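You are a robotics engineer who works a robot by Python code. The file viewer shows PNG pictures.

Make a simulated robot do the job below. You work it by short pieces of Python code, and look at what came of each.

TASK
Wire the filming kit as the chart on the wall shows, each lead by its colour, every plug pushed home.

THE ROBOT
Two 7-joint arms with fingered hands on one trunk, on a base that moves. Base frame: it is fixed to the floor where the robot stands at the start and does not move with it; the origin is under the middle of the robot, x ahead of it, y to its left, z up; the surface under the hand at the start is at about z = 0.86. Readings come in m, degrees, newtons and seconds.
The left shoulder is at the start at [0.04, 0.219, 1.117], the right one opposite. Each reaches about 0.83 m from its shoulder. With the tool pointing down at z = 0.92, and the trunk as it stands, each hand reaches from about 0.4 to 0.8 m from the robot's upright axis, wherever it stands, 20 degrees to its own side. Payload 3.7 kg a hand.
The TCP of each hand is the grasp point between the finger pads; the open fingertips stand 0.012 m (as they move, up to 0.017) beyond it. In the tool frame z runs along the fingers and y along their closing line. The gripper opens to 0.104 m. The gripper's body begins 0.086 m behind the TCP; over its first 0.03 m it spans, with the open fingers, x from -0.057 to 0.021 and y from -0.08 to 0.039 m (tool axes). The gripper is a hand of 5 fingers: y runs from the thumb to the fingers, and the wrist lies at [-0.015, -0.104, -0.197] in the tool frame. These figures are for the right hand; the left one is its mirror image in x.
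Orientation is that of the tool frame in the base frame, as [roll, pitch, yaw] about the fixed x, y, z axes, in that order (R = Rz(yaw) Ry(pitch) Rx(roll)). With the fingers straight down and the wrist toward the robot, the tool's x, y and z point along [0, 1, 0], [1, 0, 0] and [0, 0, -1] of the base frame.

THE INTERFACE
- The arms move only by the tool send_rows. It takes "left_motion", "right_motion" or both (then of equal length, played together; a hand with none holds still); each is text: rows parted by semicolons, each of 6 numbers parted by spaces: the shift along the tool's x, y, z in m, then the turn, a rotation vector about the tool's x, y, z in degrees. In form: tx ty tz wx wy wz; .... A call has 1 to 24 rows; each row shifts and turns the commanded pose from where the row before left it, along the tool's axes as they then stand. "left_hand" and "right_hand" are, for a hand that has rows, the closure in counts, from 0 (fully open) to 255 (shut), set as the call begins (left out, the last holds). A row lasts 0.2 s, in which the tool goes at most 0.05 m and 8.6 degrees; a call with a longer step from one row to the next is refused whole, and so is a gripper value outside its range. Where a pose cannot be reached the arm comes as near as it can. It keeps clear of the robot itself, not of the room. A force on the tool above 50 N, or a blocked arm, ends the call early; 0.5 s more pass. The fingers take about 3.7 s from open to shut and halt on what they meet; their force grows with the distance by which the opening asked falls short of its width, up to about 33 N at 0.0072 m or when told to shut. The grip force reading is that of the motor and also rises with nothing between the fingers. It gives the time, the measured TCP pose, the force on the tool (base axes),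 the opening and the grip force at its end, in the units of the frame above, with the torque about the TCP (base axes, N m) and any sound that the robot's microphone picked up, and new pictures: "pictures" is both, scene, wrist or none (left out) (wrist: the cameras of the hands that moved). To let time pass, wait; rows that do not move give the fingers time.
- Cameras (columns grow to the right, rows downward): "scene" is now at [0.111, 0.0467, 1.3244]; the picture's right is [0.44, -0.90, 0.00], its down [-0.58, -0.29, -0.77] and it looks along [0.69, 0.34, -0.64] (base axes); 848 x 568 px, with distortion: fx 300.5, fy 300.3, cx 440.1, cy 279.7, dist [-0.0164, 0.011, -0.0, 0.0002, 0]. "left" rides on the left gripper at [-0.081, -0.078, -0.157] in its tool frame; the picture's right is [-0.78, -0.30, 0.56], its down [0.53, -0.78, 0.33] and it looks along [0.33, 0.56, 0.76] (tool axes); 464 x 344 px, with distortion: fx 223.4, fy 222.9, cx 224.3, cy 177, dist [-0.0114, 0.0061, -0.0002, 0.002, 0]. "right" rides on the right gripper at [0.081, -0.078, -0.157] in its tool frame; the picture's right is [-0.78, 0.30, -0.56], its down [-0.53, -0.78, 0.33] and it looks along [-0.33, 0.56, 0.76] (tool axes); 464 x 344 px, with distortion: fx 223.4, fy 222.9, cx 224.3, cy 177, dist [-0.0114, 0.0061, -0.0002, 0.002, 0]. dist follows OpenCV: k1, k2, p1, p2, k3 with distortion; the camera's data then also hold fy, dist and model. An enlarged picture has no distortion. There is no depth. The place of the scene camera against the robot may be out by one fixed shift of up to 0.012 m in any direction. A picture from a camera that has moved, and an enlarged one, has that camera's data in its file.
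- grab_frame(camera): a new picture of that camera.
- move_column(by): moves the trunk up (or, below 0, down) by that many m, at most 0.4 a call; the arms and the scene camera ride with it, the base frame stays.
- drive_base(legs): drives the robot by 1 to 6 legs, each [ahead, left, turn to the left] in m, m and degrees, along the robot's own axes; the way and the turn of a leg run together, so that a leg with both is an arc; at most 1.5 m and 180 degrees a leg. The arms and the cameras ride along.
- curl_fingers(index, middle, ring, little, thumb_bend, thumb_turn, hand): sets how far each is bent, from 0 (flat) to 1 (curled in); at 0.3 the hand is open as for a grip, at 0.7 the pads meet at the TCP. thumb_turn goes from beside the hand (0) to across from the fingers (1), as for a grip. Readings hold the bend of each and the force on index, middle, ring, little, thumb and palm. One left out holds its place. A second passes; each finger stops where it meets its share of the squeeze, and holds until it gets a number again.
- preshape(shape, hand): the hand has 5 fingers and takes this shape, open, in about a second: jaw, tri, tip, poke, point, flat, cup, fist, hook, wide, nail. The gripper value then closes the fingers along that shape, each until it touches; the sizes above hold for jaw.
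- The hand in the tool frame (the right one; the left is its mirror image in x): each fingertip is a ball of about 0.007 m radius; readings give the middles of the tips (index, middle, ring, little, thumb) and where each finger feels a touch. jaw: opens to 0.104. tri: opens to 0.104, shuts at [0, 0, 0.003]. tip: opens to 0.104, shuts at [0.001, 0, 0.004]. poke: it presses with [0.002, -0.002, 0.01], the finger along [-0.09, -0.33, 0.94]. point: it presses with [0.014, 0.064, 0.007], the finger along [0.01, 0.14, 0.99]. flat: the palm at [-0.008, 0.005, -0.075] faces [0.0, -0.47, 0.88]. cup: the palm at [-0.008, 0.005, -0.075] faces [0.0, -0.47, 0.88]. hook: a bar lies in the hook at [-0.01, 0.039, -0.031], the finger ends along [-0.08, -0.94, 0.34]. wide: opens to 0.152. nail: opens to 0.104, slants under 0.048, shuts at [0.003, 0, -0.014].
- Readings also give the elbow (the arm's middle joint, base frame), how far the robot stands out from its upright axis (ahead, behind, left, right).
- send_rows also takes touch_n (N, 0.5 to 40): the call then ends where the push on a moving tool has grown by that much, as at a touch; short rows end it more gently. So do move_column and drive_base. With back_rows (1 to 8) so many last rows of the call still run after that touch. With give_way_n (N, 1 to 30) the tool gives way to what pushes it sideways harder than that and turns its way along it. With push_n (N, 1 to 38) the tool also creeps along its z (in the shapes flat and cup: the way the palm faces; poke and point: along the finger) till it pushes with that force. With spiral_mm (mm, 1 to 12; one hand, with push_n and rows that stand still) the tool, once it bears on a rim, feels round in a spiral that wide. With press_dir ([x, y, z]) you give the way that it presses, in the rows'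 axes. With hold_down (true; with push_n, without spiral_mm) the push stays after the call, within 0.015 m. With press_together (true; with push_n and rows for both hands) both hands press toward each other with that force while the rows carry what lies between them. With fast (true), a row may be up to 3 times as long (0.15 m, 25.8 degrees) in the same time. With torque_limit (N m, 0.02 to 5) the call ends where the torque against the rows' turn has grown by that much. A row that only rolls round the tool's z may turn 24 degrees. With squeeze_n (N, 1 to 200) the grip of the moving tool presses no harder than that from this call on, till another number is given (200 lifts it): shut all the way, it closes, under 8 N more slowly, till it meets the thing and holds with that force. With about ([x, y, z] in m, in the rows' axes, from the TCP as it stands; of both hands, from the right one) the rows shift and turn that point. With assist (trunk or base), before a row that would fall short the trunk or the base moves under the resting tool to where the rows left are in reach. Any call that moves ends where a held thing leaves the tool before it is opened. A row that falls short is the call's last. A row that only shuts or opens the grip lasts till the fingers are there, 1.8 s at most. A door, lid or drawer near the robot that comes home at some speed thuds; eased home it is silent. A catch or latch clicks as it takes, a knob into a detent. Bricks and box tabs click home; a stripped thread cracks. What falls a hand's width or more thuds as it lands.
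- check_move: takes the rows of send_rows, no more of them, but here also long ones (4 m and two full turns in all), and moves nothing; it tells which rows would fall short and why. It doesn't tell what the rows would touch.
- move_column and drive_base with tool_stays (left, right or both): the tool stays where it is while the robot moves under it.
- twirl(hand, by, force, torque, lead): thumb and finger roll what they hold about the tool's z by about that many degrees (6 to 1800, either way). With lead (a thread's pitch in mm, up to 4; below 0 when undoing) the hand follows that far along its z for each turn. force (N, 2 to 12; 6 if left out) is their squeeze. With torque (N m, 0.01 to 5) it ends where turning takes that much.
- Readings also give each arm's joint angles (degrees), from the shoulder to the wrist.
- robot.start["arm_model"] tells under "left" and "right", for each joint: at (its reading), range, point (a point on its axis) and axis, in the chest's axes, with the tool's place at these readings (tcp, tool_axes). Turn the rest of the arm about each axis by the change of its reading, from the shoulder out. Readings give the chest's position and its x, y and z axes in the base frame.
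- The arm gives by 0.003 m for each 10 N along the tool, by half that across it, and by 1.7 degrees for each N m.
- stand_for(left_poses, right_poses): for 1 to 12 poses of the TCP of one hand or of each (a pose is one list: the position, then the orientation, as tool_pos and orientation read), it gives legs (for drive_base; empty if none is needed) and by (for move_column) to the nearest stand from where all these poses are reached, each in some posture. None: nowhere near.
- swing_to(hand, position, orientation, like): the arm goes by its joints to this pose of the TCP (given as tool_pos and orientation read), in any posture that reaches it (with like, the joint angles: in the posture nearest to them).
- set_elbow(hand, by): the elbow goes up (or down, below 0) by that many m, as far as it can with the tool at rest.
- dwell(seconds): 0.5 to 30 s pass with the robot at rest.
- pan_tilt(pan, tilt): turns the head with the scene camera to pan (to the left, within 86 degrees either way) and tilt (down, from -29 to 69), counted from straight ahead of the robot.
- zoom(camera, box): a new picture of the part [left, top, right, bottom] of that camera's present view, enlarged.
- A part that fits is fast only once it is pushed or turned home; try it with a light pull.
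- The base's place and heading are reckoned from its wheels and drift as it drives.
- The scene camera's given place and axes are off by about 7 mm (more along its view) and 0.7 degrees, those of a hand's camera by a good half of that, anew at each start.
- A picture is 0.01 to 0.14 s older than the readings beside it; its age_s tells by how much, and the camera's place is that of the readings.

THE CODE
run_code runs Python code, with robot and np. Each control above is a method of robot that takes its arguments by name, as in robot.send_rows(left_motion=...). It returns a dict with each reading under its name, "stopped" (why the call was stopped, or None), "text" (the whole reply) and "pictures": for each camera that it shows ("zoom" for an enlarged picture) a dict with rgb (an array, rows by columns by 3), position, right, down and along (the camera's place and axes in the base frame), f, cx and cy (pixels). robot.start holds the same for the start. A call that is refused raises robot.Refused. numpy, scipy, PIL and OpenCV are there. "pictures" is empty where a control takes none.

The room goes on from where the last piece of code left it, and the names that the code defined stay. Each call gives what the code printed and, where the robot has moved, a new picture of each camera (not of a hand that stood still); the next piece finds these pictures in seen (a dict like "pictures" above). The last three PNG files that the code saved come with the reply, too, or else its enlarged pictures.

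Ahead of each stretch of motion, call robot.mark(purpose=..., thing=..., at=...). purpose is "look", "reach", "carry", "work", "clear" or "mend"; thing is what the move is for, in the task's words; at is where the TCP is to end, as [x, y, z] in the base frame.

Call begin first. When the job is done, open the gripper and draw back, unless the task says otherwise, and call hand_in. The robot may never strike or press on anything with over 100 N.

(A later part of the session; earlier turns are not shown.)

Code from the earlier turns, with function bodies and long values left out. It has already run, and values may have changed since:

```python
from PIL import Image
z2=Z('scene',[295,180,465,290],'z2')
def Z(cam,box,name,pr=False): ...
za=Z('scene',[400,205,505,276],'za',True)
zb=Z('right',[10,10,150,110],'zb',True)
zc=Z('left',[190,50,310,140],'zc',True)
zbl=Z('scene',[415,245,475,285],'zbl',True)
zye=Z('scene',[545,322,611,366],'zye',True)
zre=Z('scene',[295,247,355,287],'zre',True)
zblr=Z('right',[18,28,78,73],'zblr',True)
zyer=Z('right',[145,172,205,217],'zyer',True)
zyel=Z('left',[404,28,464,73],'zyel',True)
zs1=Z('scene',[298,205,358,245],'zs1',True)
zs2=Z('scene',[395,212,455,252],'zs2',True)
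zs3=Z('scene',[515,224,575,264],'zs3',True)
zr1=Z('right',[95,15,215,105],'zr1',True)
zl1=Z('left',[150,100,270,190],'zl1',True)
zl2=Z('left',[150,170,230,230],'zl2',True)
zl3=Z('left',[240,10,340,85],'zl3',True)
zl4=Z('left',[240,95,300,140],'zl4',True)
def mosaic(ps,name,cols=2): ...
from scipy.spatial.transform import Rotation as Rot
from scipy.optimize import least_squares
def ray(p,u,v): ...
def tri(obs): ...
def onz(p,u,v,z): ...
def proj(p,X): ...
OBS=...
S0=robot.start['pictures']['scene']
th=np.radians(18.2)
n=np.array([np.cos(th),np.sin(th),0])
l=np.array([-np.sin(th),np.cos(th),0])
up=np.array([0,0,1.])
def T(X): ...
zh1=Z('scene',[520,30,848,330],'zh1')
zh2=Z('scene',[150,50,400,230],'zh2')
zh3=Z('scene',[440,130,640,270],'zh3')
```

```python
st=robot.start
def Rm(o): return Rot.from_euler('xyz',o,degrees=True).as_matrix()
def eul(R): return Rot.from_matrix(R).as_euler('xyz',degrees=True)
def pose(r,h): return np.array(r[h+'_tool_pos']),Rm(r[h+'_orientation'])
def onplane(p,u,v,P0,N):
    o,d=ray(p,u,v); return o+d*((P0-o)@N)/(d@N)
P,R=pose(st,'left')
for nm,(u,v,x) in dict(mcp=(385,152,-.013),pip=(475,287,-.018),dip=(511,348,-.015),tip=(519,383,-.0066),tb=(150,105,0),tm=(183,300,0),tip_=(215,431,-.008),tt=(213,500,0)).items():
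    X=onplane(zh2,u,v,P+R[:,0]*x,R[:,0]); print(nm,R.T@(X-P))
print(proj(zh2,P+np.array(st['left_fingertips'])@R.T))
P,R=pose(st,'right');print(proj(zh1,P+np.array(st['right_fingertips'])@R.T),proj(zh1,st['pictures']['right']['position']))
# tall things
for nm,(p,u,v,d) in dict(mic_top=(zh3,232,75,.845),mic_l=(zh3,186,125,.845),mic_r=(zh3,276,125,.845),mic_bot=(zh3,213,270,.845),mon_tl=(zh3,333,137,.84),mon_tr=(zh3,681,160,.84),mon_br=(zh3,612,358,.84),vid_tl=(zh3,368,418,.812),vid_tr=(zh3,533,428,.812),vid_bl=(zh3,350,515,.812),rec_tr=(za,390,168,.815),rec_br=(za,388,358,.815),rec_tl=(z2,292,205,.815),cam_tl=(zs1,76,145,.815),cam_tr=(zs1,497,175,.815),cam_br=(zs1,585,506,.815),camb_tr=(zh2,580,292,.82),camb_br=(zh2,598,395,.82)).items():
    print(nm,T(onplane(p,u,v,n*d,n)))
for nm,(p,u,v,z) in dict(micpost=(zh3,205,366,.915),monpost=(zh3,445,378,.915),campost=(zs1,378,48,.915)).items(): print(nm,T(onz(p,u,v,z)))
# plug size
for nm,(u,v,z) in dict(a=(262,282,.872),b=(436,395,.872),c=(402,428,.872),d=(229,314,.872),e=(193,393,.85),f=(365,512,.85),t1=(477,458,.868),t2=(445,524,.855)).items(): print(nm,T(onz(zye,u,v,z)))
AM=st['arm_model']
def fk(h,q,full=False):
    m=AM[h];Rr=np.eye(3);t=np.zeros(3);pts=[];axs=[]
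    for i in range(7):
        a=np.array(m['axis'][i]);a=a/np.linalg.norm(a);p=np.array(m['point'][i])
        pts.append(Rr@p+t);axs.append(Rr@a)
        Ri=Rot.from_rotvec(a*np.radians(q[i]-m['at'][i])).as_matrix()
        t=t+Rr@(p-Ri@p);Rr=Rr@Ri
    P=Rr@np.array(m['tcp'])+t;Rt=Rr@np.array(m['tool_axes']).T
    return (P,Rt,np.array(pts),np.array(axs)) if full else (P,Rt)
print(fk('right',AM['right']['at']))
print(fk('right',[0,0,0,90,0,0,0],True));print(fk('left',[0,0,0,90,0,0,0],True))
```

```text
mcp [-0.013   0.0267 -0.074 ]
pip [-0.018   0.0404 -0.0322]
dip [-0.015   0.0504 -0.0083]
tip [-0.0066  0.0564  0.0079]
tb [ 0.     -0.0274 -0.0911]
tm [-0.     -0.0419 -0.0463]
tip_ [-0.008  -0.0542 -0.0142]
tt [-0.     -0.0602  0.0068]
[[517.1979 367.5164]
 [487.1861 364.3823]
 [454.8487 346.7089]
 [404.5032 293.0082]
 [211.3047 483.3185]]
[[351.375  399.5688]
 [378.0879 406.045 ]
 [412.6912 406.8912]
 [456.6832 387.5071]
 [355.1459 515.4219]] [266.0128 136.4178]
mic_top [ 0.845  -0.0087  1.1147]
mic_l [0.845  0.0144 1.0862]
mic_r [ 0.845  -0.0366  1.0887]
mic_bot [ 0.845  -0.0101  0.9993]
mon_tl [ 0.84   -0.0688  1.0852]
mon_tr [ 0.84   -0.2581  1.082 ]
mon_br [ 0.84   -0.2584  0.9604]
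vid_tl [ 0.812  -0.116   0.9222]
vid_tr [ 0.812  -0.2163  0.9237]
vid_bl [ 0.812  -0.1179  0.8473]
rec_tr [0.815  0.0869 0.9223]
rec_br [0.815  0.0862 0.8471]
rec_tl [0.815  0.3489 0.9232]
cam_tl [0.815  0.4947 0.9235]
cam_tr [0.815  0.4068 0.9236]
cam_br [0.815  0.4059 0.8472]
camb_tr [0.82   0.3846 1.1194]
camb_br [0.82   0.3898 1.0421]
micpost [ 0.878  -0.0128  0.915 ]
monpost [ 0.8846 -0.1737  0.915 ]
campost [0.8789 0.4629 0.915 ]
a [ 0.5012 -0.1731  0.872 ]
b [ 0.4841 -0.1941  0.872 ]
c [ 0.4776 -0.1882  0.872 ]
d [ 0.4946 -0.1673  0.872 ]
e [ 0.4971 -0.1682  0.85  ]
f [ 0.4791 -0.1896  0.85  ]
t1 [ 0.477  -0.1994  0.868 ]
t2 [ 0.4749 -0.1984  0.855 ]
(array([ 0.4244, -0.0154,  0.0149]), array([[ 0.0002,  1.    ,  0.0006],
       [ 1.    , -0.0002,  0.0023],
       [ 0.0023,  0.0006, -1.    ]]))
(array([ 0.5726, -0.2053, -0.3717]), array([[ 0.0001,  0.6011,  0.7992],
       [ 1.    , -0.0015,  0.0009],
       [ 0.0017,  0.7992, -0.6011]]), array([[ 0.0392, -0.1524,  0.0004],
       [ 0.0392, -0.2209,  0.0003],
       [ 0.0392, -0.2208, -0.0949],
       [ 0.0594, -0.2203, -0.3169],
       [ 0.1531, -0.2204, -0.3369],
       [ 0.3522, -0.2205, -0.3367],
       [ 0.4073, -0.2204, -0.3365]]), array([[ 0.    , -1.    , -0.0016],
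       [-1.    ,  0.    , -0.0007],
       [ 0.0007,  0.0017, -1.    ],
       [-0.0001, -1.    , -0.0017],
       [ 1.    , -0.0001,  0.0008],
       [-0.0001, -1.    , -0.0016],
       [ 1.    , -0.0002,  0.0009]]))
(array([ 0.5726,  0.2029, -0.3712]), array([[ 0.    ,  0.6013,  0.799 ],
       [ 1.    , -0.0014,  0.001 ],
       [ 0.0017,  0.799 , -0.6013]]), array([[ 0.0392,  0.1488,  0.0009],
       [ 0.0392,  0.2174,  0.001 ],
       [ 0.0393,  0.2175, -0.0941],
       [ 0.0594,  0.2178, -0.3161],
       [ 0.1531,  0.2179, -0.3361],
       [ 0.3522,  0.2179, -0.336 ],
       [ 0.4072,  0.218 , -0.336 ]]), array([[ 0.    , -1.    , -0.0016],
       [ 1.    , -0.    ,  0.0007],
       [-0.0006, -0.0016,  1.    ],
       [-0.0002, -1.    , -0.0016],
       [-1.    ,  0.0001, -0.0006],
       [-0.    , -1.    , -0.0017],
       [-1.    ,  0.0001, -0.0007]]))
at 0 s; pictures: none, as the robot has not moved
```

```python
def ik(h,P,R,q0,wn=0.02,qn=None):
    rg=np.array(AM[h]['range']);q0=np.clip(np.array(q0,float),rg[:,0]+1e-3,rg[:,1]-1e-3)
    qn=q0 if qn is None else np.array(qn)
    def f(q):
        p,r=fk(h,q)
        return np.r_[(p-P)*1000,Rot.from_matrix(r@R.T).as_rotvec()*300,wn*(q-qn)]
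    s=least_squares(f,q0,bounds=(rg[:,0],rg[:,1]),max_nfev=60)
    return s.x,np.linalg.norm(s.fun[:6])
def graspR(h,a,t,phi,dl):
    # a: plug axis to tip, t: thumb->fingers normal of the plug; returns tool axes
    a=a/np.linalg.norm(a); t=t-a*(t@a); t/=np.linalg.norm(t)
    s=1 if h=='right' else -1
    x=s*a; z=np.cross(x,t)
    R=np.c_[x,t,z]
    R=R@Rot.from_euler('y',s*phi,degrees=True).as_matrix()
    return R@Rot.from_euler('x',-dl,degrees=True).as_matrix()
def dirv(deg): return np.array([np.cos(np.radians(deg)),np.sin(np.radians(deg)),0])
ex=np.array([1.,0,0]);dn=-up
PR={'blueA':([.752,.09,.865],graspR('right',dirv(78),dirv(-12),30,8)),'screen':([.797,.12,.893],graspR('right',ex,dn,30,8)),
'blueB':([.712,.1,.865],graspR('right',dirv(78),dirv(-12),30,8)),'video':([.795,-.17,.893],graspR('right',ex,dn,30,8)),
'redA':([.705,.405,.86],graspR('right',dirv(90),dirv(0),40,0)),'mic':([.795,.312,.893],graspR('right',ex,np.array([0,-.5,-.87]),40,0)),
'redB':([.664,.405,.86],graspR('right',dirv(90),dirv(0),40,0)),'micout':([.79,-.01,.893],graspR('right',ex,np.array([0,-.5,-.87]),40,0))}
PL={'yelA':([.52,-.21,.865],graspR('left',dirv(-129),dirv(-39),30,8)),'cam':([.797,.185,.893],graspR('left',ex,dn,30,8)),
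'yelB':([.49,-.185,.865],graspR('left',dirv(-129),dirv(-39),30,8)),'camout':([.797,.45,.893],graspR('left',ex,dn,30,8))}
print(PR['blueA'][1],PR['screen'][1],PL['yelA'][1],PL['cam'][1],sep='\n')
from scipy.spatial.transform import Slerp
def follow(h,q,P1,R1,N=8):
    P0,R0=fk(h,q);sl=Slerp([0,1],Rot.from_matrix([R0,R1]));worst=0
    for s in np.linspace(0,1,N+1)[1:]:
        q,e=ik(h,P0+(P1-P0)*s,sl(s).as_matrix(),q);worst=max(worst,e)
    return q,worst
for c in [(.15,.12,1.1156),(.2,.17,1.1156)]:
    print(c)
    for h,PP in (('right',PR),('left',PL)):
        q=AM[h]['at']
        for k,(P,R) in PP.items():
            q,e=follow(h,q,np.array(P)-c,R)
            print(' ',k,q.round(),round(e,1),fk(h,q,True)[2][3]+c)
for u,v in [(625,400),(660,480),(700,566)]: print(T(onz(S0,u,v,.86)))
R0=st['pictures']['right'];L0=st['pictures']['left']
for u,v in [(45,301),(95,330),(5,310)]: print([onz(R0,u,v,z) for z in (0.2,0.3)])
print([onz(S0,438,557,z) for z in (0.2,0.3)])
```

```text
[[ 0.1801  0.9542  0.2391]
 [ 0.8471 -0.274   0.4554]
 [ 0.5     0.1205 -0.8576]]
[[ 0.866  -0.0696  0.4951]
 [-0.5    -0.1205  0.8576]
 [ 0.     -0.9903 -0.1392]]
[[ 0.545   0.8134 -0.2034]
 [ 0.673  -0.5691 -0.4724]
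 [-0.5     0.1205 -0.8576]]
[[-0.866  -0.0696  0.4951]
 [-0.5     0.1205 -0.8576]
 [ 0.     -0.9903 -0.1392]]
(0.15, 0.12, 1.1156)
  blueA [  74.   30.  -87.   95. -151.   58.  -75.] 0.0 [ 0.463  -0.2412  1.0361]
  screen [  61.   21.  -56.   72. -106.   59.  -24.] 0.0 [ 0.4588 -0.1994  0.9794]
  blueB [  73.   31.  -88.  104. -154.   64.  -69.] 0.0 [ 0.4591 -0.2478  1.0347]
  video [ 64.  47. -58.  57. -72.  67. -64.] 0.0 [ 0.3982 -0.3231  1.0266]
  redA [  74.  -15.  -90.   53. -140.   41.  -79.] 0.0 [0.4791 0.0018 1.0356]
  mic [  70.  -18.  -62.   43. -146.   68.   -3.] 0.0 [0.4709 0.016  1.0264]
  redB [  76.  -12.  -94.   66. -145.   47.  -67.] 0.0 [ 0.4853 -0.0147  1.0389]
  micout [  63.   35.  -60.   88. -125.   69.  -13.] 0.0 [ 0.4335 -0.27    1.003 ]
  yelA [-66. 147.  61. 129.  33. -18. 116.] 282.4 [0.4447 0.4953 1.2202]
  cam [-66. 147.  39.  89. 162. -17. 120.] 59.3 [0.4447 0.4994 1.2138]
  yelB [-66. 147.  61. 131.  31. -20. 119.] 258.1 [0.4447 0.4954 1.2201]
  camout [-66. 129.  35.  71. 164. -43.  99.] 97.2 [0.3863 0.5765 1.1869]
(0.2, 0.17, 1.1156)
  blueA [  71.   42.  -86.  110. -154.   60.  -72.] 0.0 [ 0.476  -0.2477  1.037 ]
  screen [  59.   35.  -59.   89. -103.   56.  -18.] 0.0 [ 0.474  -0.2195  0.9838]
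  blueB [  71.   43.  -88.  118. -157.   66.  -67.] 0.0 [ 0.4714 -0.2521  1.0346]
  video [ 63.  60. -64.  66. -62.  65. -67.] 0.0 [ 0.3989 -0.3163  1.0444]
  redA [  73.   -2.  -91.   80. -149.   51.  -67.] 0.0 [ 0.5422 -0.0199  1.025 ]
  mic [  60.   -6.  -59.   73. -152.   82.    2.] 0.0 [ 0.5172 -0.0025  0.9695]
  redB [  73.   -1.  -93.   88. -153.   57.  -60.] 0.0 [ 0.5425 -0.0253  1.0244]
  micout [  59.   48.  -59.  101. -122.   68.  -11.] 0.0 [ 0.4371 -0.2757  1.0095]
  yelA [-66. 147.  63. 133.  32. -20. 119.] 325.7 [0.4946 0.545  1.221 ]
  cam [-66. 147.  43.  99. 133. -11. 150.] 55.6 [0.4948 0.5486 1.2148]
  yelB [-66. 147.  63. 135.  30. -22. 121.] 303.4 [0.4946 0.545  1.2209]
  camout [-66. 127.  35.  81. 164. -37.  99.] 67.0 [0.4277 0.6344 1.1832]
[ 0.4071 -0.2547  0.86  ]
[ 0.2944 -0.2643  0.86  ]
[ 0.2128 -0.2726  0.86  ]
[array([0.2529, 0.0653, 0.2   ]), array([0.2616, 0.0658, 0.3   ])]
[array([ 0.2184, -0.138 ,  0.2   ]), array([ 0.2303, -0.1188,  0.3   ])]
[array([0.1988, 0.151 , 0.2   ]), array([0.2125, 0.1436, 0.3   ])]
[array([0.2329, 0.1124, 0.2   ]), array([0.2221, 0.1065, 0.3   ])]
at 0 s; pictures: none, as the robot has not moved
```

```python
for c in [(.12,.08,1.1156),(.14,.11,1.1156)]:
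    print(c)
    for q0 in ([74,10,-90,80,-150,50,-70],[74,10,90,80,150,50,70],[74,10,-90,80,30,-50,110]):
        q,e=ik('left',np.array(PL['yelA'][0])-c,PL['yelA'][1],q0)
        for k,(P,R) in PL.items():
            q,e=follow('left',q,np.array(P)-c,R)
            print(' ',k,q.round(),round(e,1),fk('left',q,True)[2][3]+c)
        print()
    q=AM['right']['at']
    for k,(P,R) in PR.items():
        q,e=follow('right',q,np.array(P)-c,R)
        print(' ',k,q.round(),round(e,1),fk('right',q,True)[2][3]+c)
RT=np.c_[n,l,up]
def B(P,R): return list(RT@np.array(P))+list(eul(RT@R))
r=robot.stand_for(left_poses=[B(*v) for v in PL.values()],right_poses=[B(*v) for v in PR.values()]);print(r['text'])
```

```text
(0.12, 0.08, 1.1156)
  yelA [  80.   -7.  -99.   83. -133.   37.  -96.] 0.0 [0.4672 0.2419 1.0618]
  cam [ 70.  32. -69.  62. -81.  54. -42.] 0.0 [0.4238 0.4495 1.0281]
  yelB [  79.   -2.  -98.   94. -140.   42.  -90.] 0.0 [0.4691 0.2683 1.0528]
  camout [ 79.  33. -74.   8. -55.  80. -92.] 7.5 [0.4328 0.4518 1.0688]

  yelA [ 71. -23. 147.   2.  93.  60. 138.] 202.9 [0.4348 0.1837 1.0067]
  cam [103. -18. 147.  99. 138.  73. 172.] 228.6 [0.46   0.2095 1.1691]
  yelB [ 71. -23. 147.   2.  92.  63. 139.] 215.1 [0.4332 0.1837 1.0028]
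  camout [112.  12. 147.  95. 115.  65. 172.] 212.2 [0.4515 0.3716 1.2167]

  yelA [ 80.  -7. -99.  83.  47. -37.  84.] 0.0 [0.4672 0.2419 1.0618]
  cam [ 70.  32. -69.  62.  99. -54. 138.] 0.0 [0.4238 0.4495 1.0281]
  yelB [ 79.  -2. -98.  94.  40. -42.  90.] 0.0 [0.4691 0.2682 1.0528]
  camout [ 79.  33. -73.   8. 124. -80.  88.] 7.5 [0.4328 0.4518 1.0689]

  blueA [  75.   21.  -87.   84. -149.   56.  -76.] 0.0 [ 0.4527 -0.2351  1.0382]
  screen [  64.   11.  -54.   58. -108.   59.  -29.] 0.0 [ 0.4473 -0.1847  0.989 ]
  blueB [  75.   23.  -89.   93. -153.   62.  -70.] 0.0 [ 0.4495 -0.2438  1.0374]
  video [ 66.  39. -55.  50. -78.  68. -62.] 0.0 [ 0.3983 -0.3274  1.0207]
  redA [  75.  -23.  -90.   38. -133.   35.  -87.] 21.0 [0.4335 0.0016 1.0417]
  mic [  82.  -23.  -90.   28. -115.   53.   -1.] 26.8 [0.4407 0.0016 1.0774]
  redB [  74.  -23.  -90.   44. -139.   40.  -80.] 2.6 [0.4324 0.0016 1.0378]
  micout [  63.   25.  -56.   78. -130.   72.  -17.] 0.0 [ 0.4269 -0.2582  0.9909]
(0.14, 0.11, 1.1156)
  yelA [  79.  -12.  -98.   80. -135.   39.  -94.] 0.0 [0.4795 0.2432 1.0559]
  cam [ 66.  31. -64.  70. -90.  55. -34.] 0.0 [0.438  0.4777 1.0099]
  yelB [  78.   -7.  -98.   91. -142.   44.  -88.] 0.0 [0.4839 0.2676 1.049 ]
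  camout [ 73.  45. -70.  39. -59.  71. -78.] 0.0 [0.4077 0.5389 1.0531]

  yelA [ 70. -23. 147.   2.  96.  61. 135.] 229.5 [0.4509 0.2137 0.9974]
  cam [103. -21. 147. 101. 139.  76. 172.] 226.7 [0.4755 0.2236 1.1653]
  yelB [ 68. -23. 147.   2.  95.  63. 135.] 238.9 [0.4486 0.2137 0.9923]
  camout [113.  10. 147.  99. 114.  67. 172.] 197.9 [0.4727 0.3905 1.2209]

  yelA [ 79. -12. -98.  80.  45. -39.  86.] 0.0 [0.4795 0.2432 1.0559]
  cam [ 66.  31. -64.  70.  90. -55. 146.] 0.0 [0.4381 0.4777 1.01  ]
  yelB [ 78.  -7. -98.  91.  38. -44.  92.] 0.0 [0.4839 0.2676 1.049 ]
  camout [ 73.  45. -70.  39. 121. -71. 102.] 0.0 [0.4078 0.5388 1.0531]

  blueA [  74.   27.  -87.   92. -151.   57.  -75.] 0.0 [ 0.4591 -0.239   1.0365]
  screen [  62.   18.  -55.   68. -107.   59.  -25.] 0.0 [ 0.4549 -0.1943  0.9815]
  blueB [  74.   29.  -88.  101. -154.   63.  -69.] 0.0 [ 0.4552 -0.2463  1.0352]
  video [ 65.  45. -57.  55. -74.  68. -63.] 0.0 [ 0.3982 -0.3224  1.0246]
  redA [  75.  -19.  -90.   46. -137.   39.  -84.] 0.0 [0.4625 0.0103 1.0379]
  mic [  74.  -23.  -63.   33. -142.   64.   -6.] 0.0 [0.4565 0.0271 1.0446]
  redB [  76.  -15.  -95.   60. -143.   44.  -70.] 0.0 [ 0.4717 -0.0102  1.0426]
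  micout [  64.   33.  -62.   85. -125.   69.  -14.] 0.0 [ 0.4319 -0.2689  1.0055]
legs: [[0.225, 0.225, 0.0], [0.0, 0.0, 15.0]]
by: 0.0
at 0 s; pictures: scene
```

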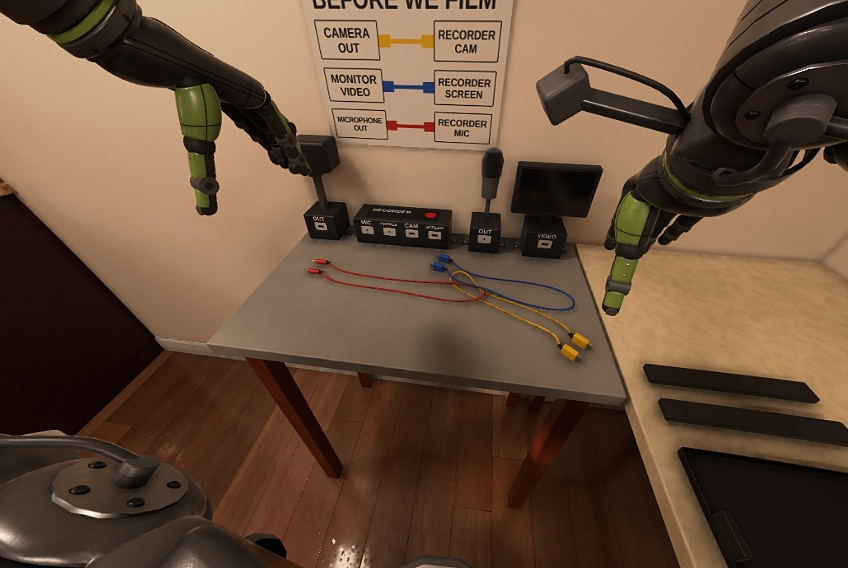

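```python
import cv2
from scipy import ndimage as ndi
LM={k:tri(OBS[k])[0] for k in ['micout','video','screen','cam','phones','camout']}
LM['mic']=RT@np.array([.8155,.312,.892])
LM['dot']=onz(za,249,81,.923)
DB=[]
def zoom_at(cam,full,X,mag=6):
    H,W=full['rgb'].shape[:2]
    if (X-full['position'])@full['along']<0.03: return None
    u,v=proj(full,X)
    if not(3<u<W-3 and 3<v<H-3): return None
    w=W/mag;h=H/mag
    x0=min(max(u-w/2,0),W-w);y0=min(max(v-h/2,0),H-h)
    return robot.zoom(camera=cam,box=[int(x0),int(y0),int(x0+w),int(y0+h)])['pictures']['zoom']
def find_plate(p,k,tol=0.02):
    rgb=cv2.GaussianBlur(p['rgb'].astype(np.float32),(0,0),0.8);X=LM[k];uv=proj(p,X)
    d=(X-p['position'])@p['along'];s=p['f']/d
    if k=='dot':
        g=rgb[...,0]-rgb[...,1]*1.5
        c=proj(p,np.array([X+.0145*(np.cos(a)*n+np.sin(a)*l) for a in np.linspace(0,6.28,24)]))
    else:
        g=rgb.mean(2)
        c=proj(p,np.array([X+l*a*.0175+up*b*.014 for a,b in((1,1),(1,-1),(-1,-1),(-1,1))]))
    A=cv2.contourArea(c.astype(np.float32))
    yy,xx=np.mgrid[:g.shape[0],:g.shape[1]];near=(xx-uv[0])**2+(yy-uv[1])**2<(s*.017)**2
    if near.sum()<50: return None
    thr=(np.percentile(g[near],90)+np.percentile(g[near],3))/2
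    lab,N=ndi.label(g>thr);best=None
    for i,sl in enumerate(ndi.find_objects(lab)):
        if sl[0].start==0 or sl[1].start==0 or sl[0].stop==g.shape[0] or sl[1].stop==g.shape[1]: continue
        m=ndi.binary_fill_holes(lab[sl]==i+1);a=m.sum()
        if not .75*A<a<1.25*A: continue
        ys,xs=np.nonzero(m);hull=cv2.contourArea(cv2.convexHull(np.c_[xs,ys].astype(np.int32)))
        if a<.98*hull: continue
        cc=np.array([xs.mean()+sl[1].start,ys.mean()+sl[0].start])
        if np.linalg.norm(cc-uv)<s*tol: best=(cc,a/A)
    return best
def slim(p): return {a:b for a,b in p.items() if a!='rgb'}
def survey(cams,epoch,keys=None,save='sv'):
    th_=[]
    for cam in cams:
        full=robot.grab_frame(camera=cam)['pictures'][cam]
        for k in keys or LM:
            p=zoom_at(cam,full,LM[k],6 if cam=='scene' or np.linalg.norm(LM[k]-full['position'])>.3 else 4)
            if p is None: continue
            b=find_plate(p,k)
            if b is None: continue
            DB.append(dict(cam=cam,p=slim(p),uv=b[0],k=k,ep=epoch))
            print(len(DB)-1,cam,k,(b[0]-proj(p,LM[k])).round(1),round(b[1],2))
            im=cv2.getRectSubPix(np.ascontiguousarray(p['rgb']),(200,200),tuple(map(float,b[0])));cv2.drawMarker(im,(100,100),(0,255,0),cv2.MARKER_CROSS,8);cv2.putText(im,str(len(DB)-1),(3,15),0,.5,(255,255,0));th_.append({'rgb':im})
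    if th_ and save: mosaic(th_,save,6)
survey(['scene','left','right'],0)
for u,v in[(335,475),(515,505),(163,350),(65,440)]: print(T(onz(S0,u,v,0)))
```

```text
0 scene micout [-2.8  4.8] 0.84
1 scene video [-5.7  7.1] 0.85
2 scene screen [-5.3  5.6] 0.86
3 scene cam [-4.8  4.6] 0.87
4 scene phones [-4.   3.2] 0.86
5 scene camout [-2.5  0.7] 0.87
6 scene mic [-3.6  2.1] 0.86
7 scene dot [-0.4 -0.3] 1.13
8 left micout [ -8.6 -13.1] 0.86
9 left video [ -5.7 -16. ] 0.87
10 left screen [-2.4 -8.4] 0.88
11 left cam [-2.1 -7.4] 0.89
12 left phones [-2.1 -7.1] 0.89
13 left camout [-1.1 -4.6] 0.89
14 left dot [ -3.1 -15. ] 1.16
15 right micout [-6.2  5.4] 0.86
16 right video [-3.1  4.5] 0.88
[0.4562 0.4675 0.    ]
[ 0.4582 -0.2179  0.    ]
[0.8837 1.6219 0.    ]
[0.4268 1.6314 0.    ]
at 0 s; pictures: sv.png
```

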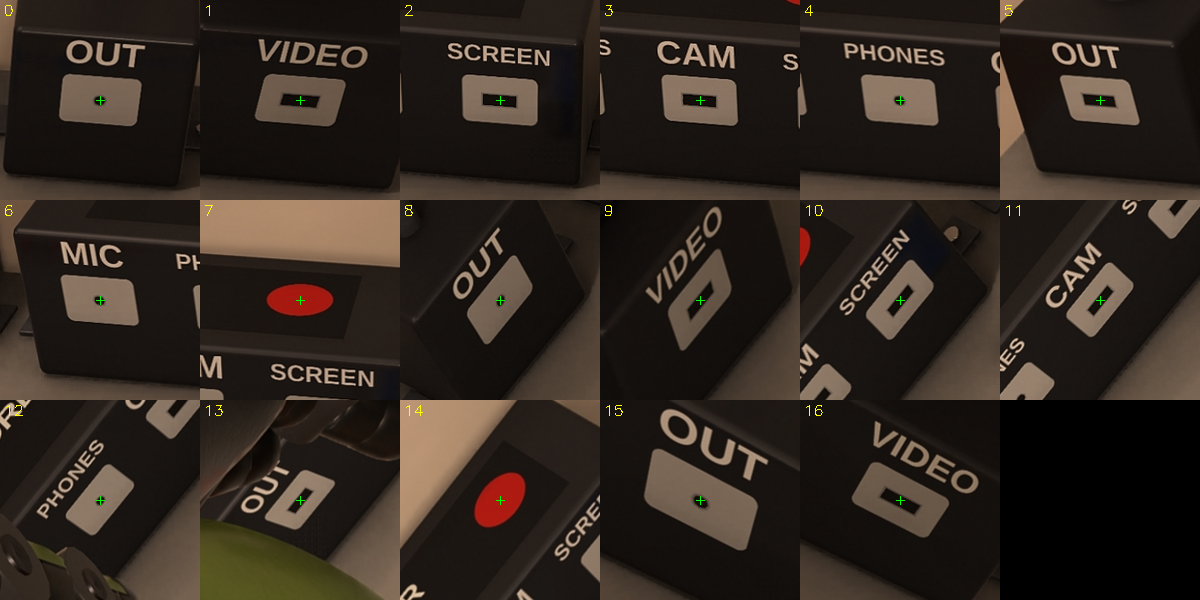

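```python
def camname(p):
    return min(('scene','left','right'),key=lambda c:np.linalg.norm(st['pictures'][c]['position']-p['position']))
XM={}
for k,o in OBS.items():
    if k in LM: continue
    XM[k]=tri(o)[0]
    for p,u,v in o: DB.append(dict(cam=camname(p),p=slim(p),uv=np.array([u,v]),k=k,ep=0,sig=3))
goal=.18*n+.14*l
d=goal[:2]-np.array([-.0019,.0023]);tu=18.4;a=np.radians(-.2+tu/2)
v=np.array([[np.cos(a),np.sin(a)],[-np.sin(a),np.cos(a)]])@d/np.sinc(tu/360)
robot.mark(purpose='reach',thing='filming kit',at=list(goal+.4255*n-.012*l+1.13*up))
r=robot.drive_base(legs=[[float(v[0]),float(v[1]),tu]]);print(r['text'])
robot.mark(purpose='look',thing='filming kit',at=list(r['right_tool_pos']))
r=robot.pan_tilt(pan=0,tilt=40);last=r
```

```text
time: 2.3
left_tool_pos: [0.3078, 0.632, 1.198]
left_orientation: [-179.9, 0.1, 108.1]
left_contact_force: [0.9, -0.4, 0.3]
left_moment: [0.0, 0.02, 0.0]
left_finger_gap: 0.1036
left_grasp_force: 0.0
left_shape: jaw
left_bend: [0.3, 0.3, 0.3, 0.3, 0.3, 0.97]
left_finger forces: [0.0, 0.1, 0.0, 0.0, 0.1, 0.0]
left_fingertips: [[-0.0066, 0.0576, 0.0023], [0.0112, 0.0587, 0.0042], [0.0279, 0.0595, 0.0001], [0.0435, 0.0569, -0.0187], [0.0002, -0.0583, 0.0022]]
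left_joint angles: [28.5, 113.2, 18.1, 114.8, 114.5, -88.1, 29.8]
left_elbow: [-0.0358, 0.6688, 1.2413]
right_tool_pos: [0.5361, 0.3098, 1.1314]
right_orientation: [-179.9, 0.2, 108.1]
right_contact_force: [0.0, 0.2, -0.3]
right_moment: [0.07, 0.03, -0.01]
right_finger_gap: 0.1039
right_grasp_force: 0.1
right_shape: jaw
right_bend: [0.3, 0.3, 0.3, 0.3, 0.3, 0.97]
right_finger forces: [0.0, 0.1, 0.0, 0.1, 0.1, 0.1]
right_fingertips: [[0.0057, 0.0575, 0.0028], [-0.0102, 0.0594, 0.0042], [-0.0278, 0.0592, -0.0004], [-0.0431, 0.0575, -0.0193], [-0.0004, -0.0591, 0.0022]]
right_joint angles: [112.6, 19.8, -73.5, 105.9, -100.2, 104.5, -97.2]
right_elbow: [0.5274, -0.0051, 1.239]
trunk travel left (down, up): [-0.354, 0.117]
robot x, y, heading: [0.1236, 0.1849, 18.0]
stands out: [0.503, 0.372, 0.587, 0.37]
chest position: [0.1276, 0.1915, 1.1164]
chest axes: [[0.9503, 0.3114, -0.0009], [-0.3115, 0.9503, -0.002], [0.0002, 0.0021, 1.0]]
head pan, tilt: [26.3, 40.0]
at 4 s; pictures: scene, right, left
```

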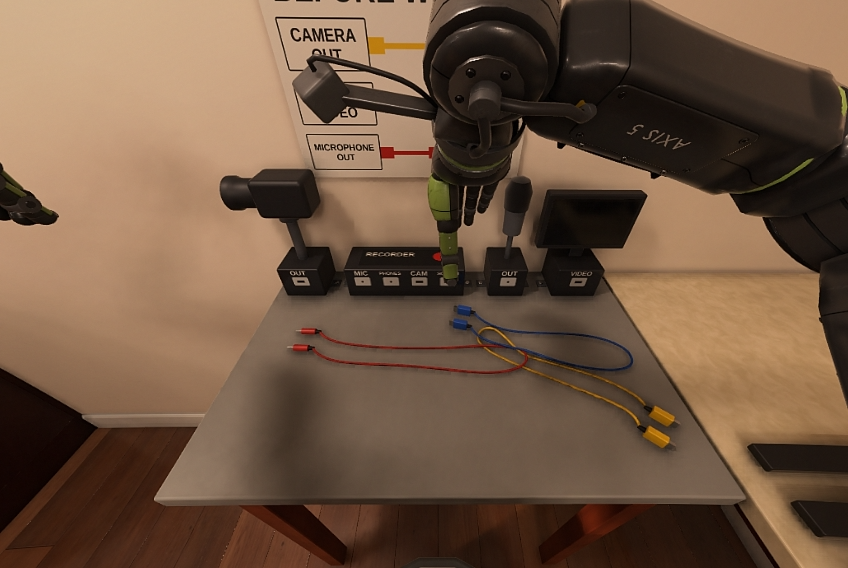

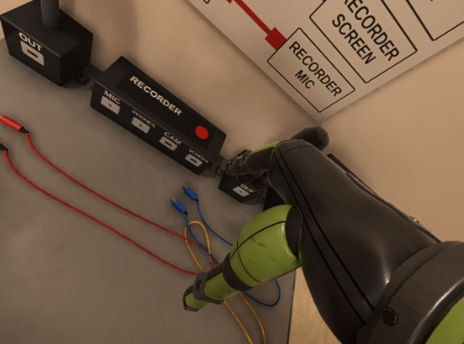

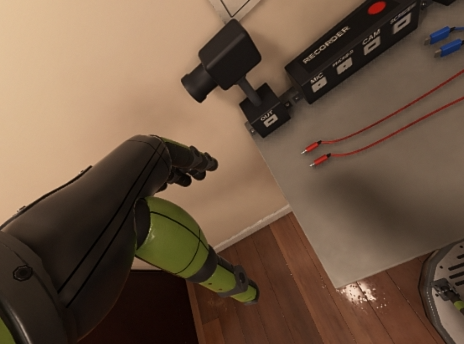

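```python
survey(['scene','left','right'],1)
CAMS=['scene','left','right'];CAL={c:np.zeros(6) for c in CAMS};EP=np.zeros(3)
def cor(p,cam,cal=None,ep=1,EPv=None):
    c=(cal or CAL)[cam];R=np.c_[p['right'],p['down'],p['along']]
    P=p['position']+R@c[:3];R=R@Rot.from_rotvec(c[3:]).as_matrix()
    if ep==0:
        e=EP if EPv is None else EPv;Q=Rot.from_rotvec([0,0,e[2]]).as_matrix();P=Q@P+[e[0],e[1],0];R=Q@R
    q=dict(p);q.update(position=P,right=R[:,0],down=R[:,1],along=R[:,2]);return q
EXTRA=[]
def BA(pr=True):
    global EP
    keys=list(LM)+list(XM);allp={**LM,**XM}
    views={}
    for o in DB: o['v']=views.setdefault((o['cam'],tuple(np.round(o['p']['position'],4)),tuple(np.round(o['p']['along'],4))),len(views))
    nv=len(views);nk=len(keys)
    x0=np.r_[np.concatenate([CAL[c] for c in CAMS]),EP,np.concatenate([allp[k] for k in keys]),np.zeros(6*nv)]
    ci=np.array([CAMS.index(o['cam']) for o in DB]);ki=np.array([keys.index(o['k']) for o in DB]);vi=np.array([o['v'] for o in DB]);e0=np.array([o['ep']==0 for o in DB])
    Ps=np.array([o['p']['position'] for o in DB]);Rs=np.array([np.c_[o['p']['right'],o['p']['down'],o['p']['along']] for o in DB])
    fs=np.array([o['p']['f'] for o in DB]);xy=np.array([(o['uv']-[o['p']['cx'],o['p']['cy']]) for o in DB]);sg=np.array([o.get('sig',.7) for o in DB])
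    def f(x):
        cal=x[:18].reshape(3,6);e=x[18:21];X=x[21:21+3*nk].reshape(-1,3);V=x[21+3*nk:].reshape(-1,6)
        c=cal[ci]+V[vi]
        P=Ps+np.einsum('nij,nj->ni',Rs,c[:,:3]);R=Rs@Rot.from_rotvec(c[:,3:]).as_matrix()
        Q=Rot.from_rotvec([0,0,e[2]]).as_matrix();P[e0]=P[e0]@Q.T+[e[0],e[1],0];R[e0]=Q@R[e0]
        Y=np.einsum('nji,nj->ni',R,X[ki]-P)
        res=(Y[:,:2]/Y[:,2:]*fs[:,None]-xy)/sg[:,None]
        pri=(cal/np.array([[.007,.007,.009,.008,.008,.008],[.003,.003,.004,.005,.005,.005],[.003,.003,.004,.005,.005,.005]])).ravel()
        D=dict(zip(keys,X))
        lev=[(D[k][2]-D['screen'][2])/.0002 for k in('cam','phones','mic')]+[(D[a][2]-D[b][2])/.0007 for a,b in(('bluebackA','yelbackA'),('bluebackB','yelbackB'),('redtipA','redtipB'))]
        ex=[g(D,dict(zip(CAMS,cal))) for g in EXTRA]
        return np.r_[res.ravel(),pri,e/[.01,.01,.02],(V/[.0004,.0004,.0004,.001,.001,.001]).ravel(),lev,np.concatenate([np.ravel(a) for a in ex]) if ex else []]
    s=least_squares(f,x0,x_scale=.003,loss='soft_l1',f_scale=2);x=s.x
    sd=np.sqrt(np.diag(np.linalg.inv(s.jac.T@s.jac)))
    for i,c in enumerate(CAMS):
        CAL[c]=x[6*i:6*i+6]
        if pr: print(c,(CAL[c]*1000).round(1),(sd[6*i:6*i+6]*1000).round(1))
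    EP=x[18:21]
    for i,k in enumerate(keys):
        (LM if k in LM else XM)[k]=x[21+3*i:24+3*i]
        if pr and (k in LM or pr==2): print(k,T(x[21+3*i:24+3*i]),(sd[21+3*i:24+3*i]*1000).round(1))
    rr=np.linalg.norm(s.fun[:2*len(DB)].reshape(-1,2),axis=1);print('EP',EP,'cost',s.cost,'rms',np.sqrt((rr**2).mean()),[(int(i),DB[i]['k'],round(rr[i],1)) for i in np.argsort(-rr)[:4]])
    return x[21+3*nk:].reshape(-1,6)
print(BA(2)*1000)
```

```text
45 scene micout [-4.   9.3] 0.84
46 scene video [-3.4 13.5] 0.85
47 scene cam [-3.1 13.4] 0.88
48 scene phones [-3.  11.5] 0.86
49 scene camout [-3.6  9.9] 0.88
50 scene mic [-3.1 11.1] 0.86
51 left screen [ 21.7 -25.3] 0.9
52 left cam [ 20.8 -22. ] 0.91
53 left phones [ 16.4 -19.7] 0.9
54 left camout [ 11.4 -12.2] 0.91
55 left mic [ 14.2 -17.1] 0.9
56 left dot [ 27.7 -38.4] 1.2
57 right micout [9.3 9.4] 0.85
58 right screen [ 1.7 25. ] 0.87
59 right cam [-1.6 27.3] 0.87
60 right phones [-3.9 27.6] 0.87
61 right camout [-19.1  33.7] 0.88
62 right mic [-7.9 28.8] 0.87
63 right dot [ 9.3 24.5] 1.19
scene [-1.4 -4.2 -2.9  1.7  1.  -5.9] [2.4 3.  2.4 3.2 3.4 2.6]
left [ 2.8  1.7 -0.4 -3.  -1.5  2.8] [2.8 2.1 2.6 3.4 2.5 2.9]
right [-0.8 -4.  -0.8 -0.4 -3.   7.9] [2.1 2.6 2.9 3.4 3.4 3.1]
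micout [ 0.8012 -0.0077  0.9064] [5.8 2.7 5.2]
video [ 0.8029 -0.1626  0.9057] [6.4 3.6 5.2]
screen [0.8002 0.1237 0.9065] [5.5 2.5 5.2]
cam [0.7998 0.1855 0.9066] [5.3 2.6 5.2]
phones [0.7995 0.2473 0.9065] [5.1 2.9 5.2]
camout [0.7984 0.4434 0.9064] [4.7 4.3 5.2]
mic [0.7991 0.309  0.9065] [4.9 3.3 5.2]
dot [0.8476 0.142  0.9396] [5.8 2.7 4.9]
redtipA [0.6912 0.4278 0.8677] [4.4 4.9 6.2]
redtipB [0.6512 0.4289 0.8676] [4.  4.7 6.2]
redbackA [0.6921 0.3766 0.867 ] [4.9 5.  6.6]
redbackB [0.6523 0.3778 0.8666] [4.4 4.7 6.6]
bluebackA [0.7424 0.0662 0.8706] [5.2 2.6 5.6]
bluebackB [0.7037 0.0766 0.8707] [4.8 2.5 5.5]
yelbackA [ 0.537  -0.1857  0.8707] [4.1 4.1 5.5]
yelbackB [ 0.5058 -0.1599  0.8708] [3.8 4.  5.5]
screw1 [0.8519 0.0755 0.8624] [11.5  5.3  9.2]
screw2 [0.8482 0.0441 0.8653] [8.3 3.4 6.9]
screw4 [ 0.8459 -0.1004  0.8674] [8.1 3.3 6.4]
EP [ 0.0001  0.0014 -0.0002] cost 8.19017725714473 rms 0.35987261025805356 [(27, 'bluebackA', np.float64(1.2)), (30, 'bluebackB', np.float64(0.9)), (35, 'yelbackB', np.float64(0.9)), (32, 'yelbackA', np.float64(0.6))]
[[-0.0234  0.0395 -0.0416 -0.1903  0.0044 -0.2027]
 [ 0.0061 -0.004  -0.1061  0.2062 -0.0067  0.2826]
 [-0.0434 -0.0948  0.1064  0.0889  0.0164 -0.0617]
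 [ 0.019  -0.0528  0.0359  0.2165  0.0107  0.1157]
 [ 0.0396  0.0331  0.1021 -0.3226 -0.0509 -0.1727]
 [ 0.03    0.0346 -0.1146 -0.1048 -0.1308  0.3133]]
at 4 s; pictures: sv.png
```

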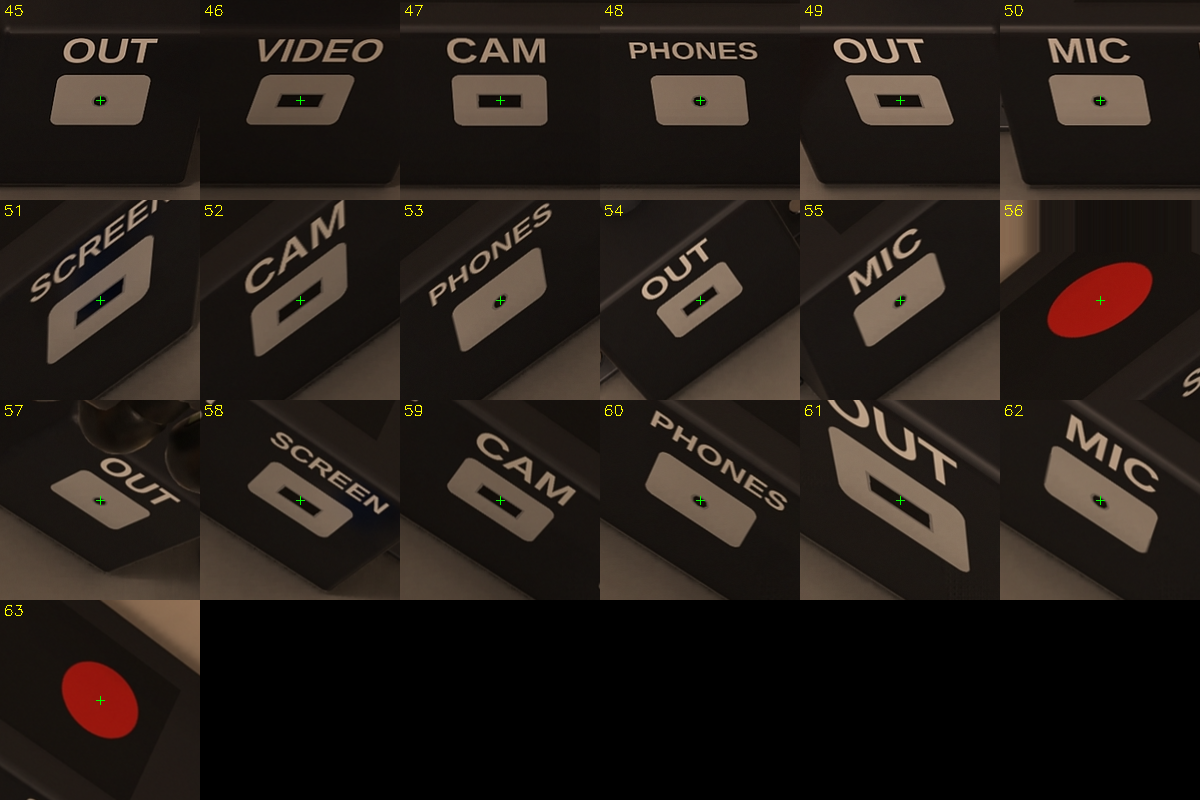

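```python
def shot(cam,X,mag=6):
    full=robot.grab_frame(camera=cam)['pictures'][cam]
    p=zoom_at(cam,full,np.array(X),mag)
    if p is None: return None
    q=cor(p,cam);q['raw']=p;q['cam']=cam;return q
def recor(q):
    p=cor(q['raw'],q['cam'],ep=q.get('ep',1));p.update(raw=q['raw'],cam=q['cam'],ep=q.get('ep',1));return p
def old(p): return recor(dict(raw=p,cam=camname(p),ep=0))
def W(a,b,c): return RT@np.array([a,b,c])
b_s=shot('scene',W(.728,.095,.87),12);b_r=shot('right',W(.728,.095,.87),7);b_l=shot('left',W(.728,.095,.87),7)
y_s=shot('scene',W(.505,-.195,.87),10)
mosaic([b_s],'a',1);mosaic([b_r,b_l],'b');mosaic([y_s],'c',1)
```

```text
at 4 s; pictures: a.png, b.png, c.png
```

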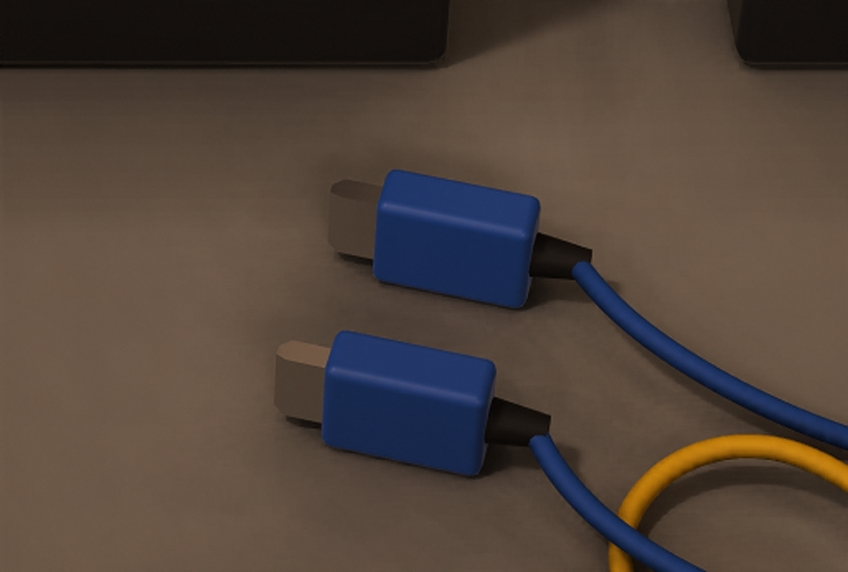

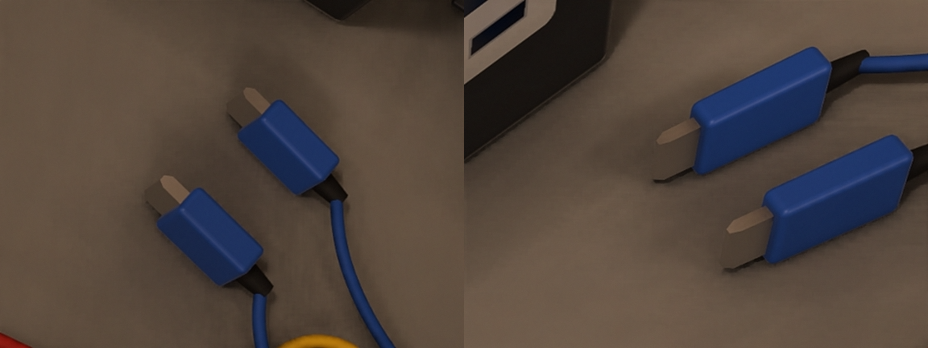

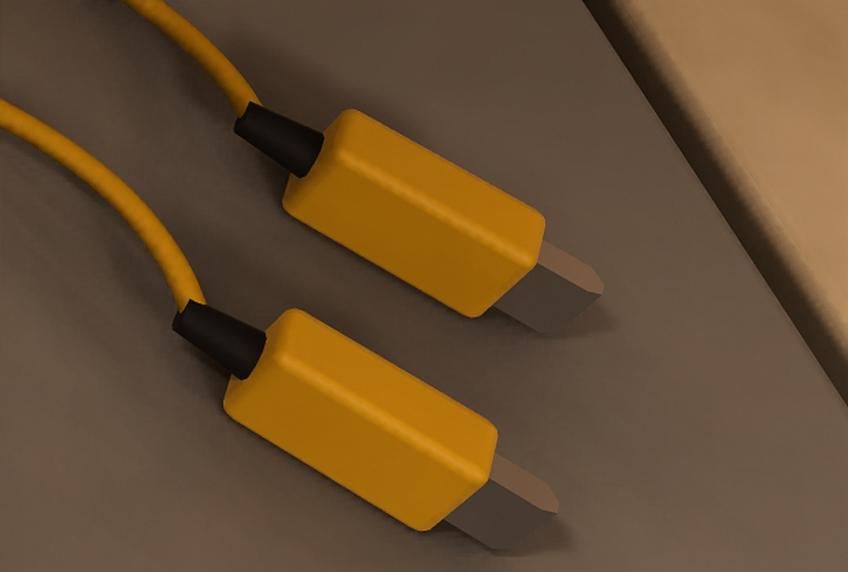

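```python
def cmask(p,col):
    a=cv2.GaussianBlur(p['rgb'].astype(np.float32),(0,0),.8);R_,G,B_=a[...,0],a[...,1],a[...,2]
    if col=='b': return (B_>1.35*R_+3)&(B_>1.2*G+2)
    if col=='y': return (B_<.36*R_-4)&(G>.47*R_)&(G<.82*R_)&(R_>35)
    if col=='r': return (G<.45*R_-2)&(R_>30)
def contour(p,col,X,rad=.024):
    m=cmask(p,col);uv=proj(p,X);s=p['f']/((X-p['position'])@p['along'])
    lab,N=ndi.label(ndi.binary_opening(m,iterations=2));out=[]
    for i in range(1,N+1):
        mm=lab==i
        if mm.sum()<(s*.002)**2: continue
        ys,xs=np.nonzero(mm)
        if np.hypot(xs.mean()-uv[0],ys.mean()-uv[1])>s*rad*.8 or np.hypot(xs-uv[0],ys-uv[1]).max()>s*rad*1.7: continue
        big=cv2.resize(ndi.binary_fill_holes(mm).astype(np.uint8),None,fx=4,fy=4,interpolation=cv2.INTER_NEAREST)
        c=max(cv2.findContours(big,cv2.RETR_EXTERNAL,cv2.CHAIN_APPROX_NONE)[0],key=len)[:,0,:]/4.-.375
        out.append(c)
    if not out: return np.zeros((0,2))
    c=np.vstack(out);H,W_=m.shape;c=c[(c[:,0]>2)&(c[:,1]>2)&(c[:,0]<W_-3)&(c[:,1]<H-3)]
    return c[::max(1,len(c)//150)]
CORN=np.array([[a,b,c] for a in(-1,1) for b in(-1,1) for c in(-1,1)],float)
ANG=np.linspace(0,2*np.pi,20,endpoint=False)
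def core(kind,dim):
    if kind=='box': return CORN*(np.array(dim[:3])/2-dim[3]),dim[3]
    return np.array([[s*(dim[0]/2-dim[2]),(dim[1]/2-dim[2])*np.cos(a),(dim[1]/2-dim[2])*np.sin(a)] for s in(-1,1) for a in ANG]),dim[2]
def sil_res(p,c,X,R,pts,rr):
    # signed distance (m) of contour rays to the model outline, in a virtual camera aimed at X
    d=X-p['position'];D=np.linalg.norm(d);w=d/D;u=np.cross(p['down'],w);u/=np.linalg.norm(u);v=np.cross(w,u);V=np.c_[u,v,w]
    Y=(X+pts@R.T-p['position'])@V;q=Y[:,:2]/Y[:,2:]*D
    rs=(p['along']+np.outer((c[:,0]-p['cx'])/p['f'],p['right'])+np.outer((c[:,1]-p['cy'])/p['f'],p['down']))@V;cc=rs[:,:2]/rs[:,2:]*D
    h=q[cv2.convexHull((q*1e4).astype(np.float32),returnPoints=False)[:,0]]
    a=h;e=np.roll(h,-1,0)-h;L=(e**2).sum(1)+1e-18
    dd=cc[:,None]-a;t=np.clip((dd*e).sum(2)/L,0,1);dist=np.linalg.norm(dd-t[...,None]*e,axis=2).min(1)
    cr=e[:,0]*dd[...,1]-e[:,1]*dd[...,0];ins=(cr>=0).all(1)|(cr<=0).all(1)
    return np.where(ins,-dist,dist)-rr
DIM={'box':np.array([.030,.012,.021,.002]),'cyl':np.array([.028,.013,.002])}
def fitplug(views,col,X,R,fitdim=False,flat=False,shift=.0007,fs=.15,rp=.5):
    kind='cyl' if col=='r' else 'box';cs=[contour(p,col,X) for p in views];nd=len(DIM[kind]);nv=len(views)
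    def f(x,soft):
        Xn=X+x[:3];Rn=Rot.from_rotvec(x[3:6]).as_matrix()@R;dim=DIM[kind]+x[6:6+nd];pts,rr=core(kind,dim);sh=x[6+nd:].reshape(nv,3)
        r_=np.concatenate([sil_res(p,c,Xn+s_,Rn,pts,rr) for p,c,s_ in zip(views,cs,sh)])*1000
        r_=np.where(r_>0,np.sqrt(2*(np.sqrt(1+(r_/soft)**2)-1)),-np.abs(r_/soft)/np.sqrt(1+(r_/soft)**2))*.3
        return np.r_[r_,x[6:6+nd]/(.01 if fitdim else 1e-5),sh.ravel()/shift,x[3:6]/([1e-3,1e-3,1] if flat else rp),x[:3]/.02]
    x=np.zeros(6+nd+3*nv)
    for soft in(2,.6,fs): s=least_squares(f,x,args=(soft,),x_scale=np.r_[[.001]*3,[.05]*3,[.001]*(nd+3*nv)],max_nfev=40);x=s.x
    if fitdim: print('dim',DIM[kind]+x[6:6+nd])
    fitplug.sh=x[6+nd:].reshape(nv,3);fitplug.cs=cs;fitplug.sd=np.sqrt(np.diag(np.linalg.pinv(s.jac.T@s.jac)))[:6]*[1e3,1e3,1e3,57,57,57];fitplug.cost=s.cost
    return X+x[:3],Rot.from_rotvec(x[3:6]).as_matrix()@R
TONG=np.array([.010,.0045,.014]);PIN=.012
def drawplug(p,col,X,R,c=None):
    im=np.ascontiguousarray((255*(p['rgb']/255.)**.7).astype(np.uint8))
    def ln(a,b,cl=(0,255,0)):
        a,b=proj(p,X+R@a),proj(p,X+R@b);cv2.line(im,tuple(int(v) for v in a*16),tuple(int(v) for v in b*16),cl,1,cv2.LINE_AA,4)
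    if col=='r':
        L,D=DIM['cyl'][:2];ln(np.array([-L/2,0,0]),np.array([L/2+PIN,0,0]))
        for x_,r_ in((-L/2,D/2),(L/2,D/2),(L/2+PIN,.00175)):
            for a in ANG: ln(np.array([x_,r_*np.cos(a),r_*np.sin(a)]),np.array([x_,r_*np.cos(a+ANG[1]),r_*np.sin(a+ANG[1])]))
    else:
        for o,d in((np.zeros(3),DIM['box'][:3]),(np.array([DIM['box'][0]/2+TONG[0]/2,0,0]),TONG)):
            for i in range(8):
                for j in range(i):
                    if (CORN[i]!=CORN[j]).sum()==1: ln(o+CORN[i]*d/2,o+CORN[j]*d/2)
    if c is not None:
        for u,v in c: im[int(round(v)),int(round(u))]=(255,255,255)
    return {'rgb':im}
def RZ(deg): return RT@Rot.from_euler('z',deg,degrees=True).as_matrix()
def hd(R): a=RT.T@R[:,0];return np.degrees([np.arctan2(a[1],a[0]),np.arcsin(a[2]),np.arcsin(R[2,1]),np.arcsin(R[2,2])]).round(1)
PL_={}
vb=[b_s,b_r,b_l,old(zbl),old(zblr),old(zl4)];vy=[y_s,old(zye),old(zyer),old(zyel)]
for k,vs,col,X,a in(('bA',vb,'b',W(.748,.09,.871),78),('bB',vb,'b',W(.709,.101,.871),78),('yA',vy,'y',W(.521,-.205,.871),-129),('yB',vy,'y',W(.49,-.18,.871),-129)):
    PL_[k]=fitplug(vs,col,X,RZ(a),True);print(k,T(PL_[k][0]),hd(PL_[k][1]),fitplug.sd,np.abs(fitplug.sh).max())
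mosaic([drawplug(p,'y',PL_['yB'][0]+s,PL_['yB'][1],c) for p,c,s in zip(vy,fitplug.cs,fitplug.sh)],'a')
```

```text
dim [0.0278 0.0109 0.02   0.0022]
bA [0.7472 0.0891 0.8713] [74.5 -0.  -0.3 89.7] [0.7304 0.3136 0.8148 0.4595 1.2343 0.4247] 0.00025508566151109753
dim [0.0277 0.0108 0.0199 0.002 ]
bB [0.7087 0.0995 0.8712] [74.8  0.1 -0.7 89.3] [0.6639 0.3132 0.8078 0.4571 1.1282 0.3869] 0.00024047812371982486
dim [0.0283 0.0113 0.0202 0.0024]
yA [ 0.5217 -0.204   0.8706] [-129.9   -0.    -1.2   88.8] [1.079  0.6928 1.4978 0.9627 1.8429 0.5082] 0.00046554937995854173
dim [0.0282 0.0112 0.0203 0.0024]
yB [ 0.4908 -0.1785  0.8707] [-129.7   -0.2   -1.5   88.5] [0.9488 0.6429 1.4669 0.9084 1.7057 0.4671] 0.00044338847293887975
at 4 s; pictures: a.png
```

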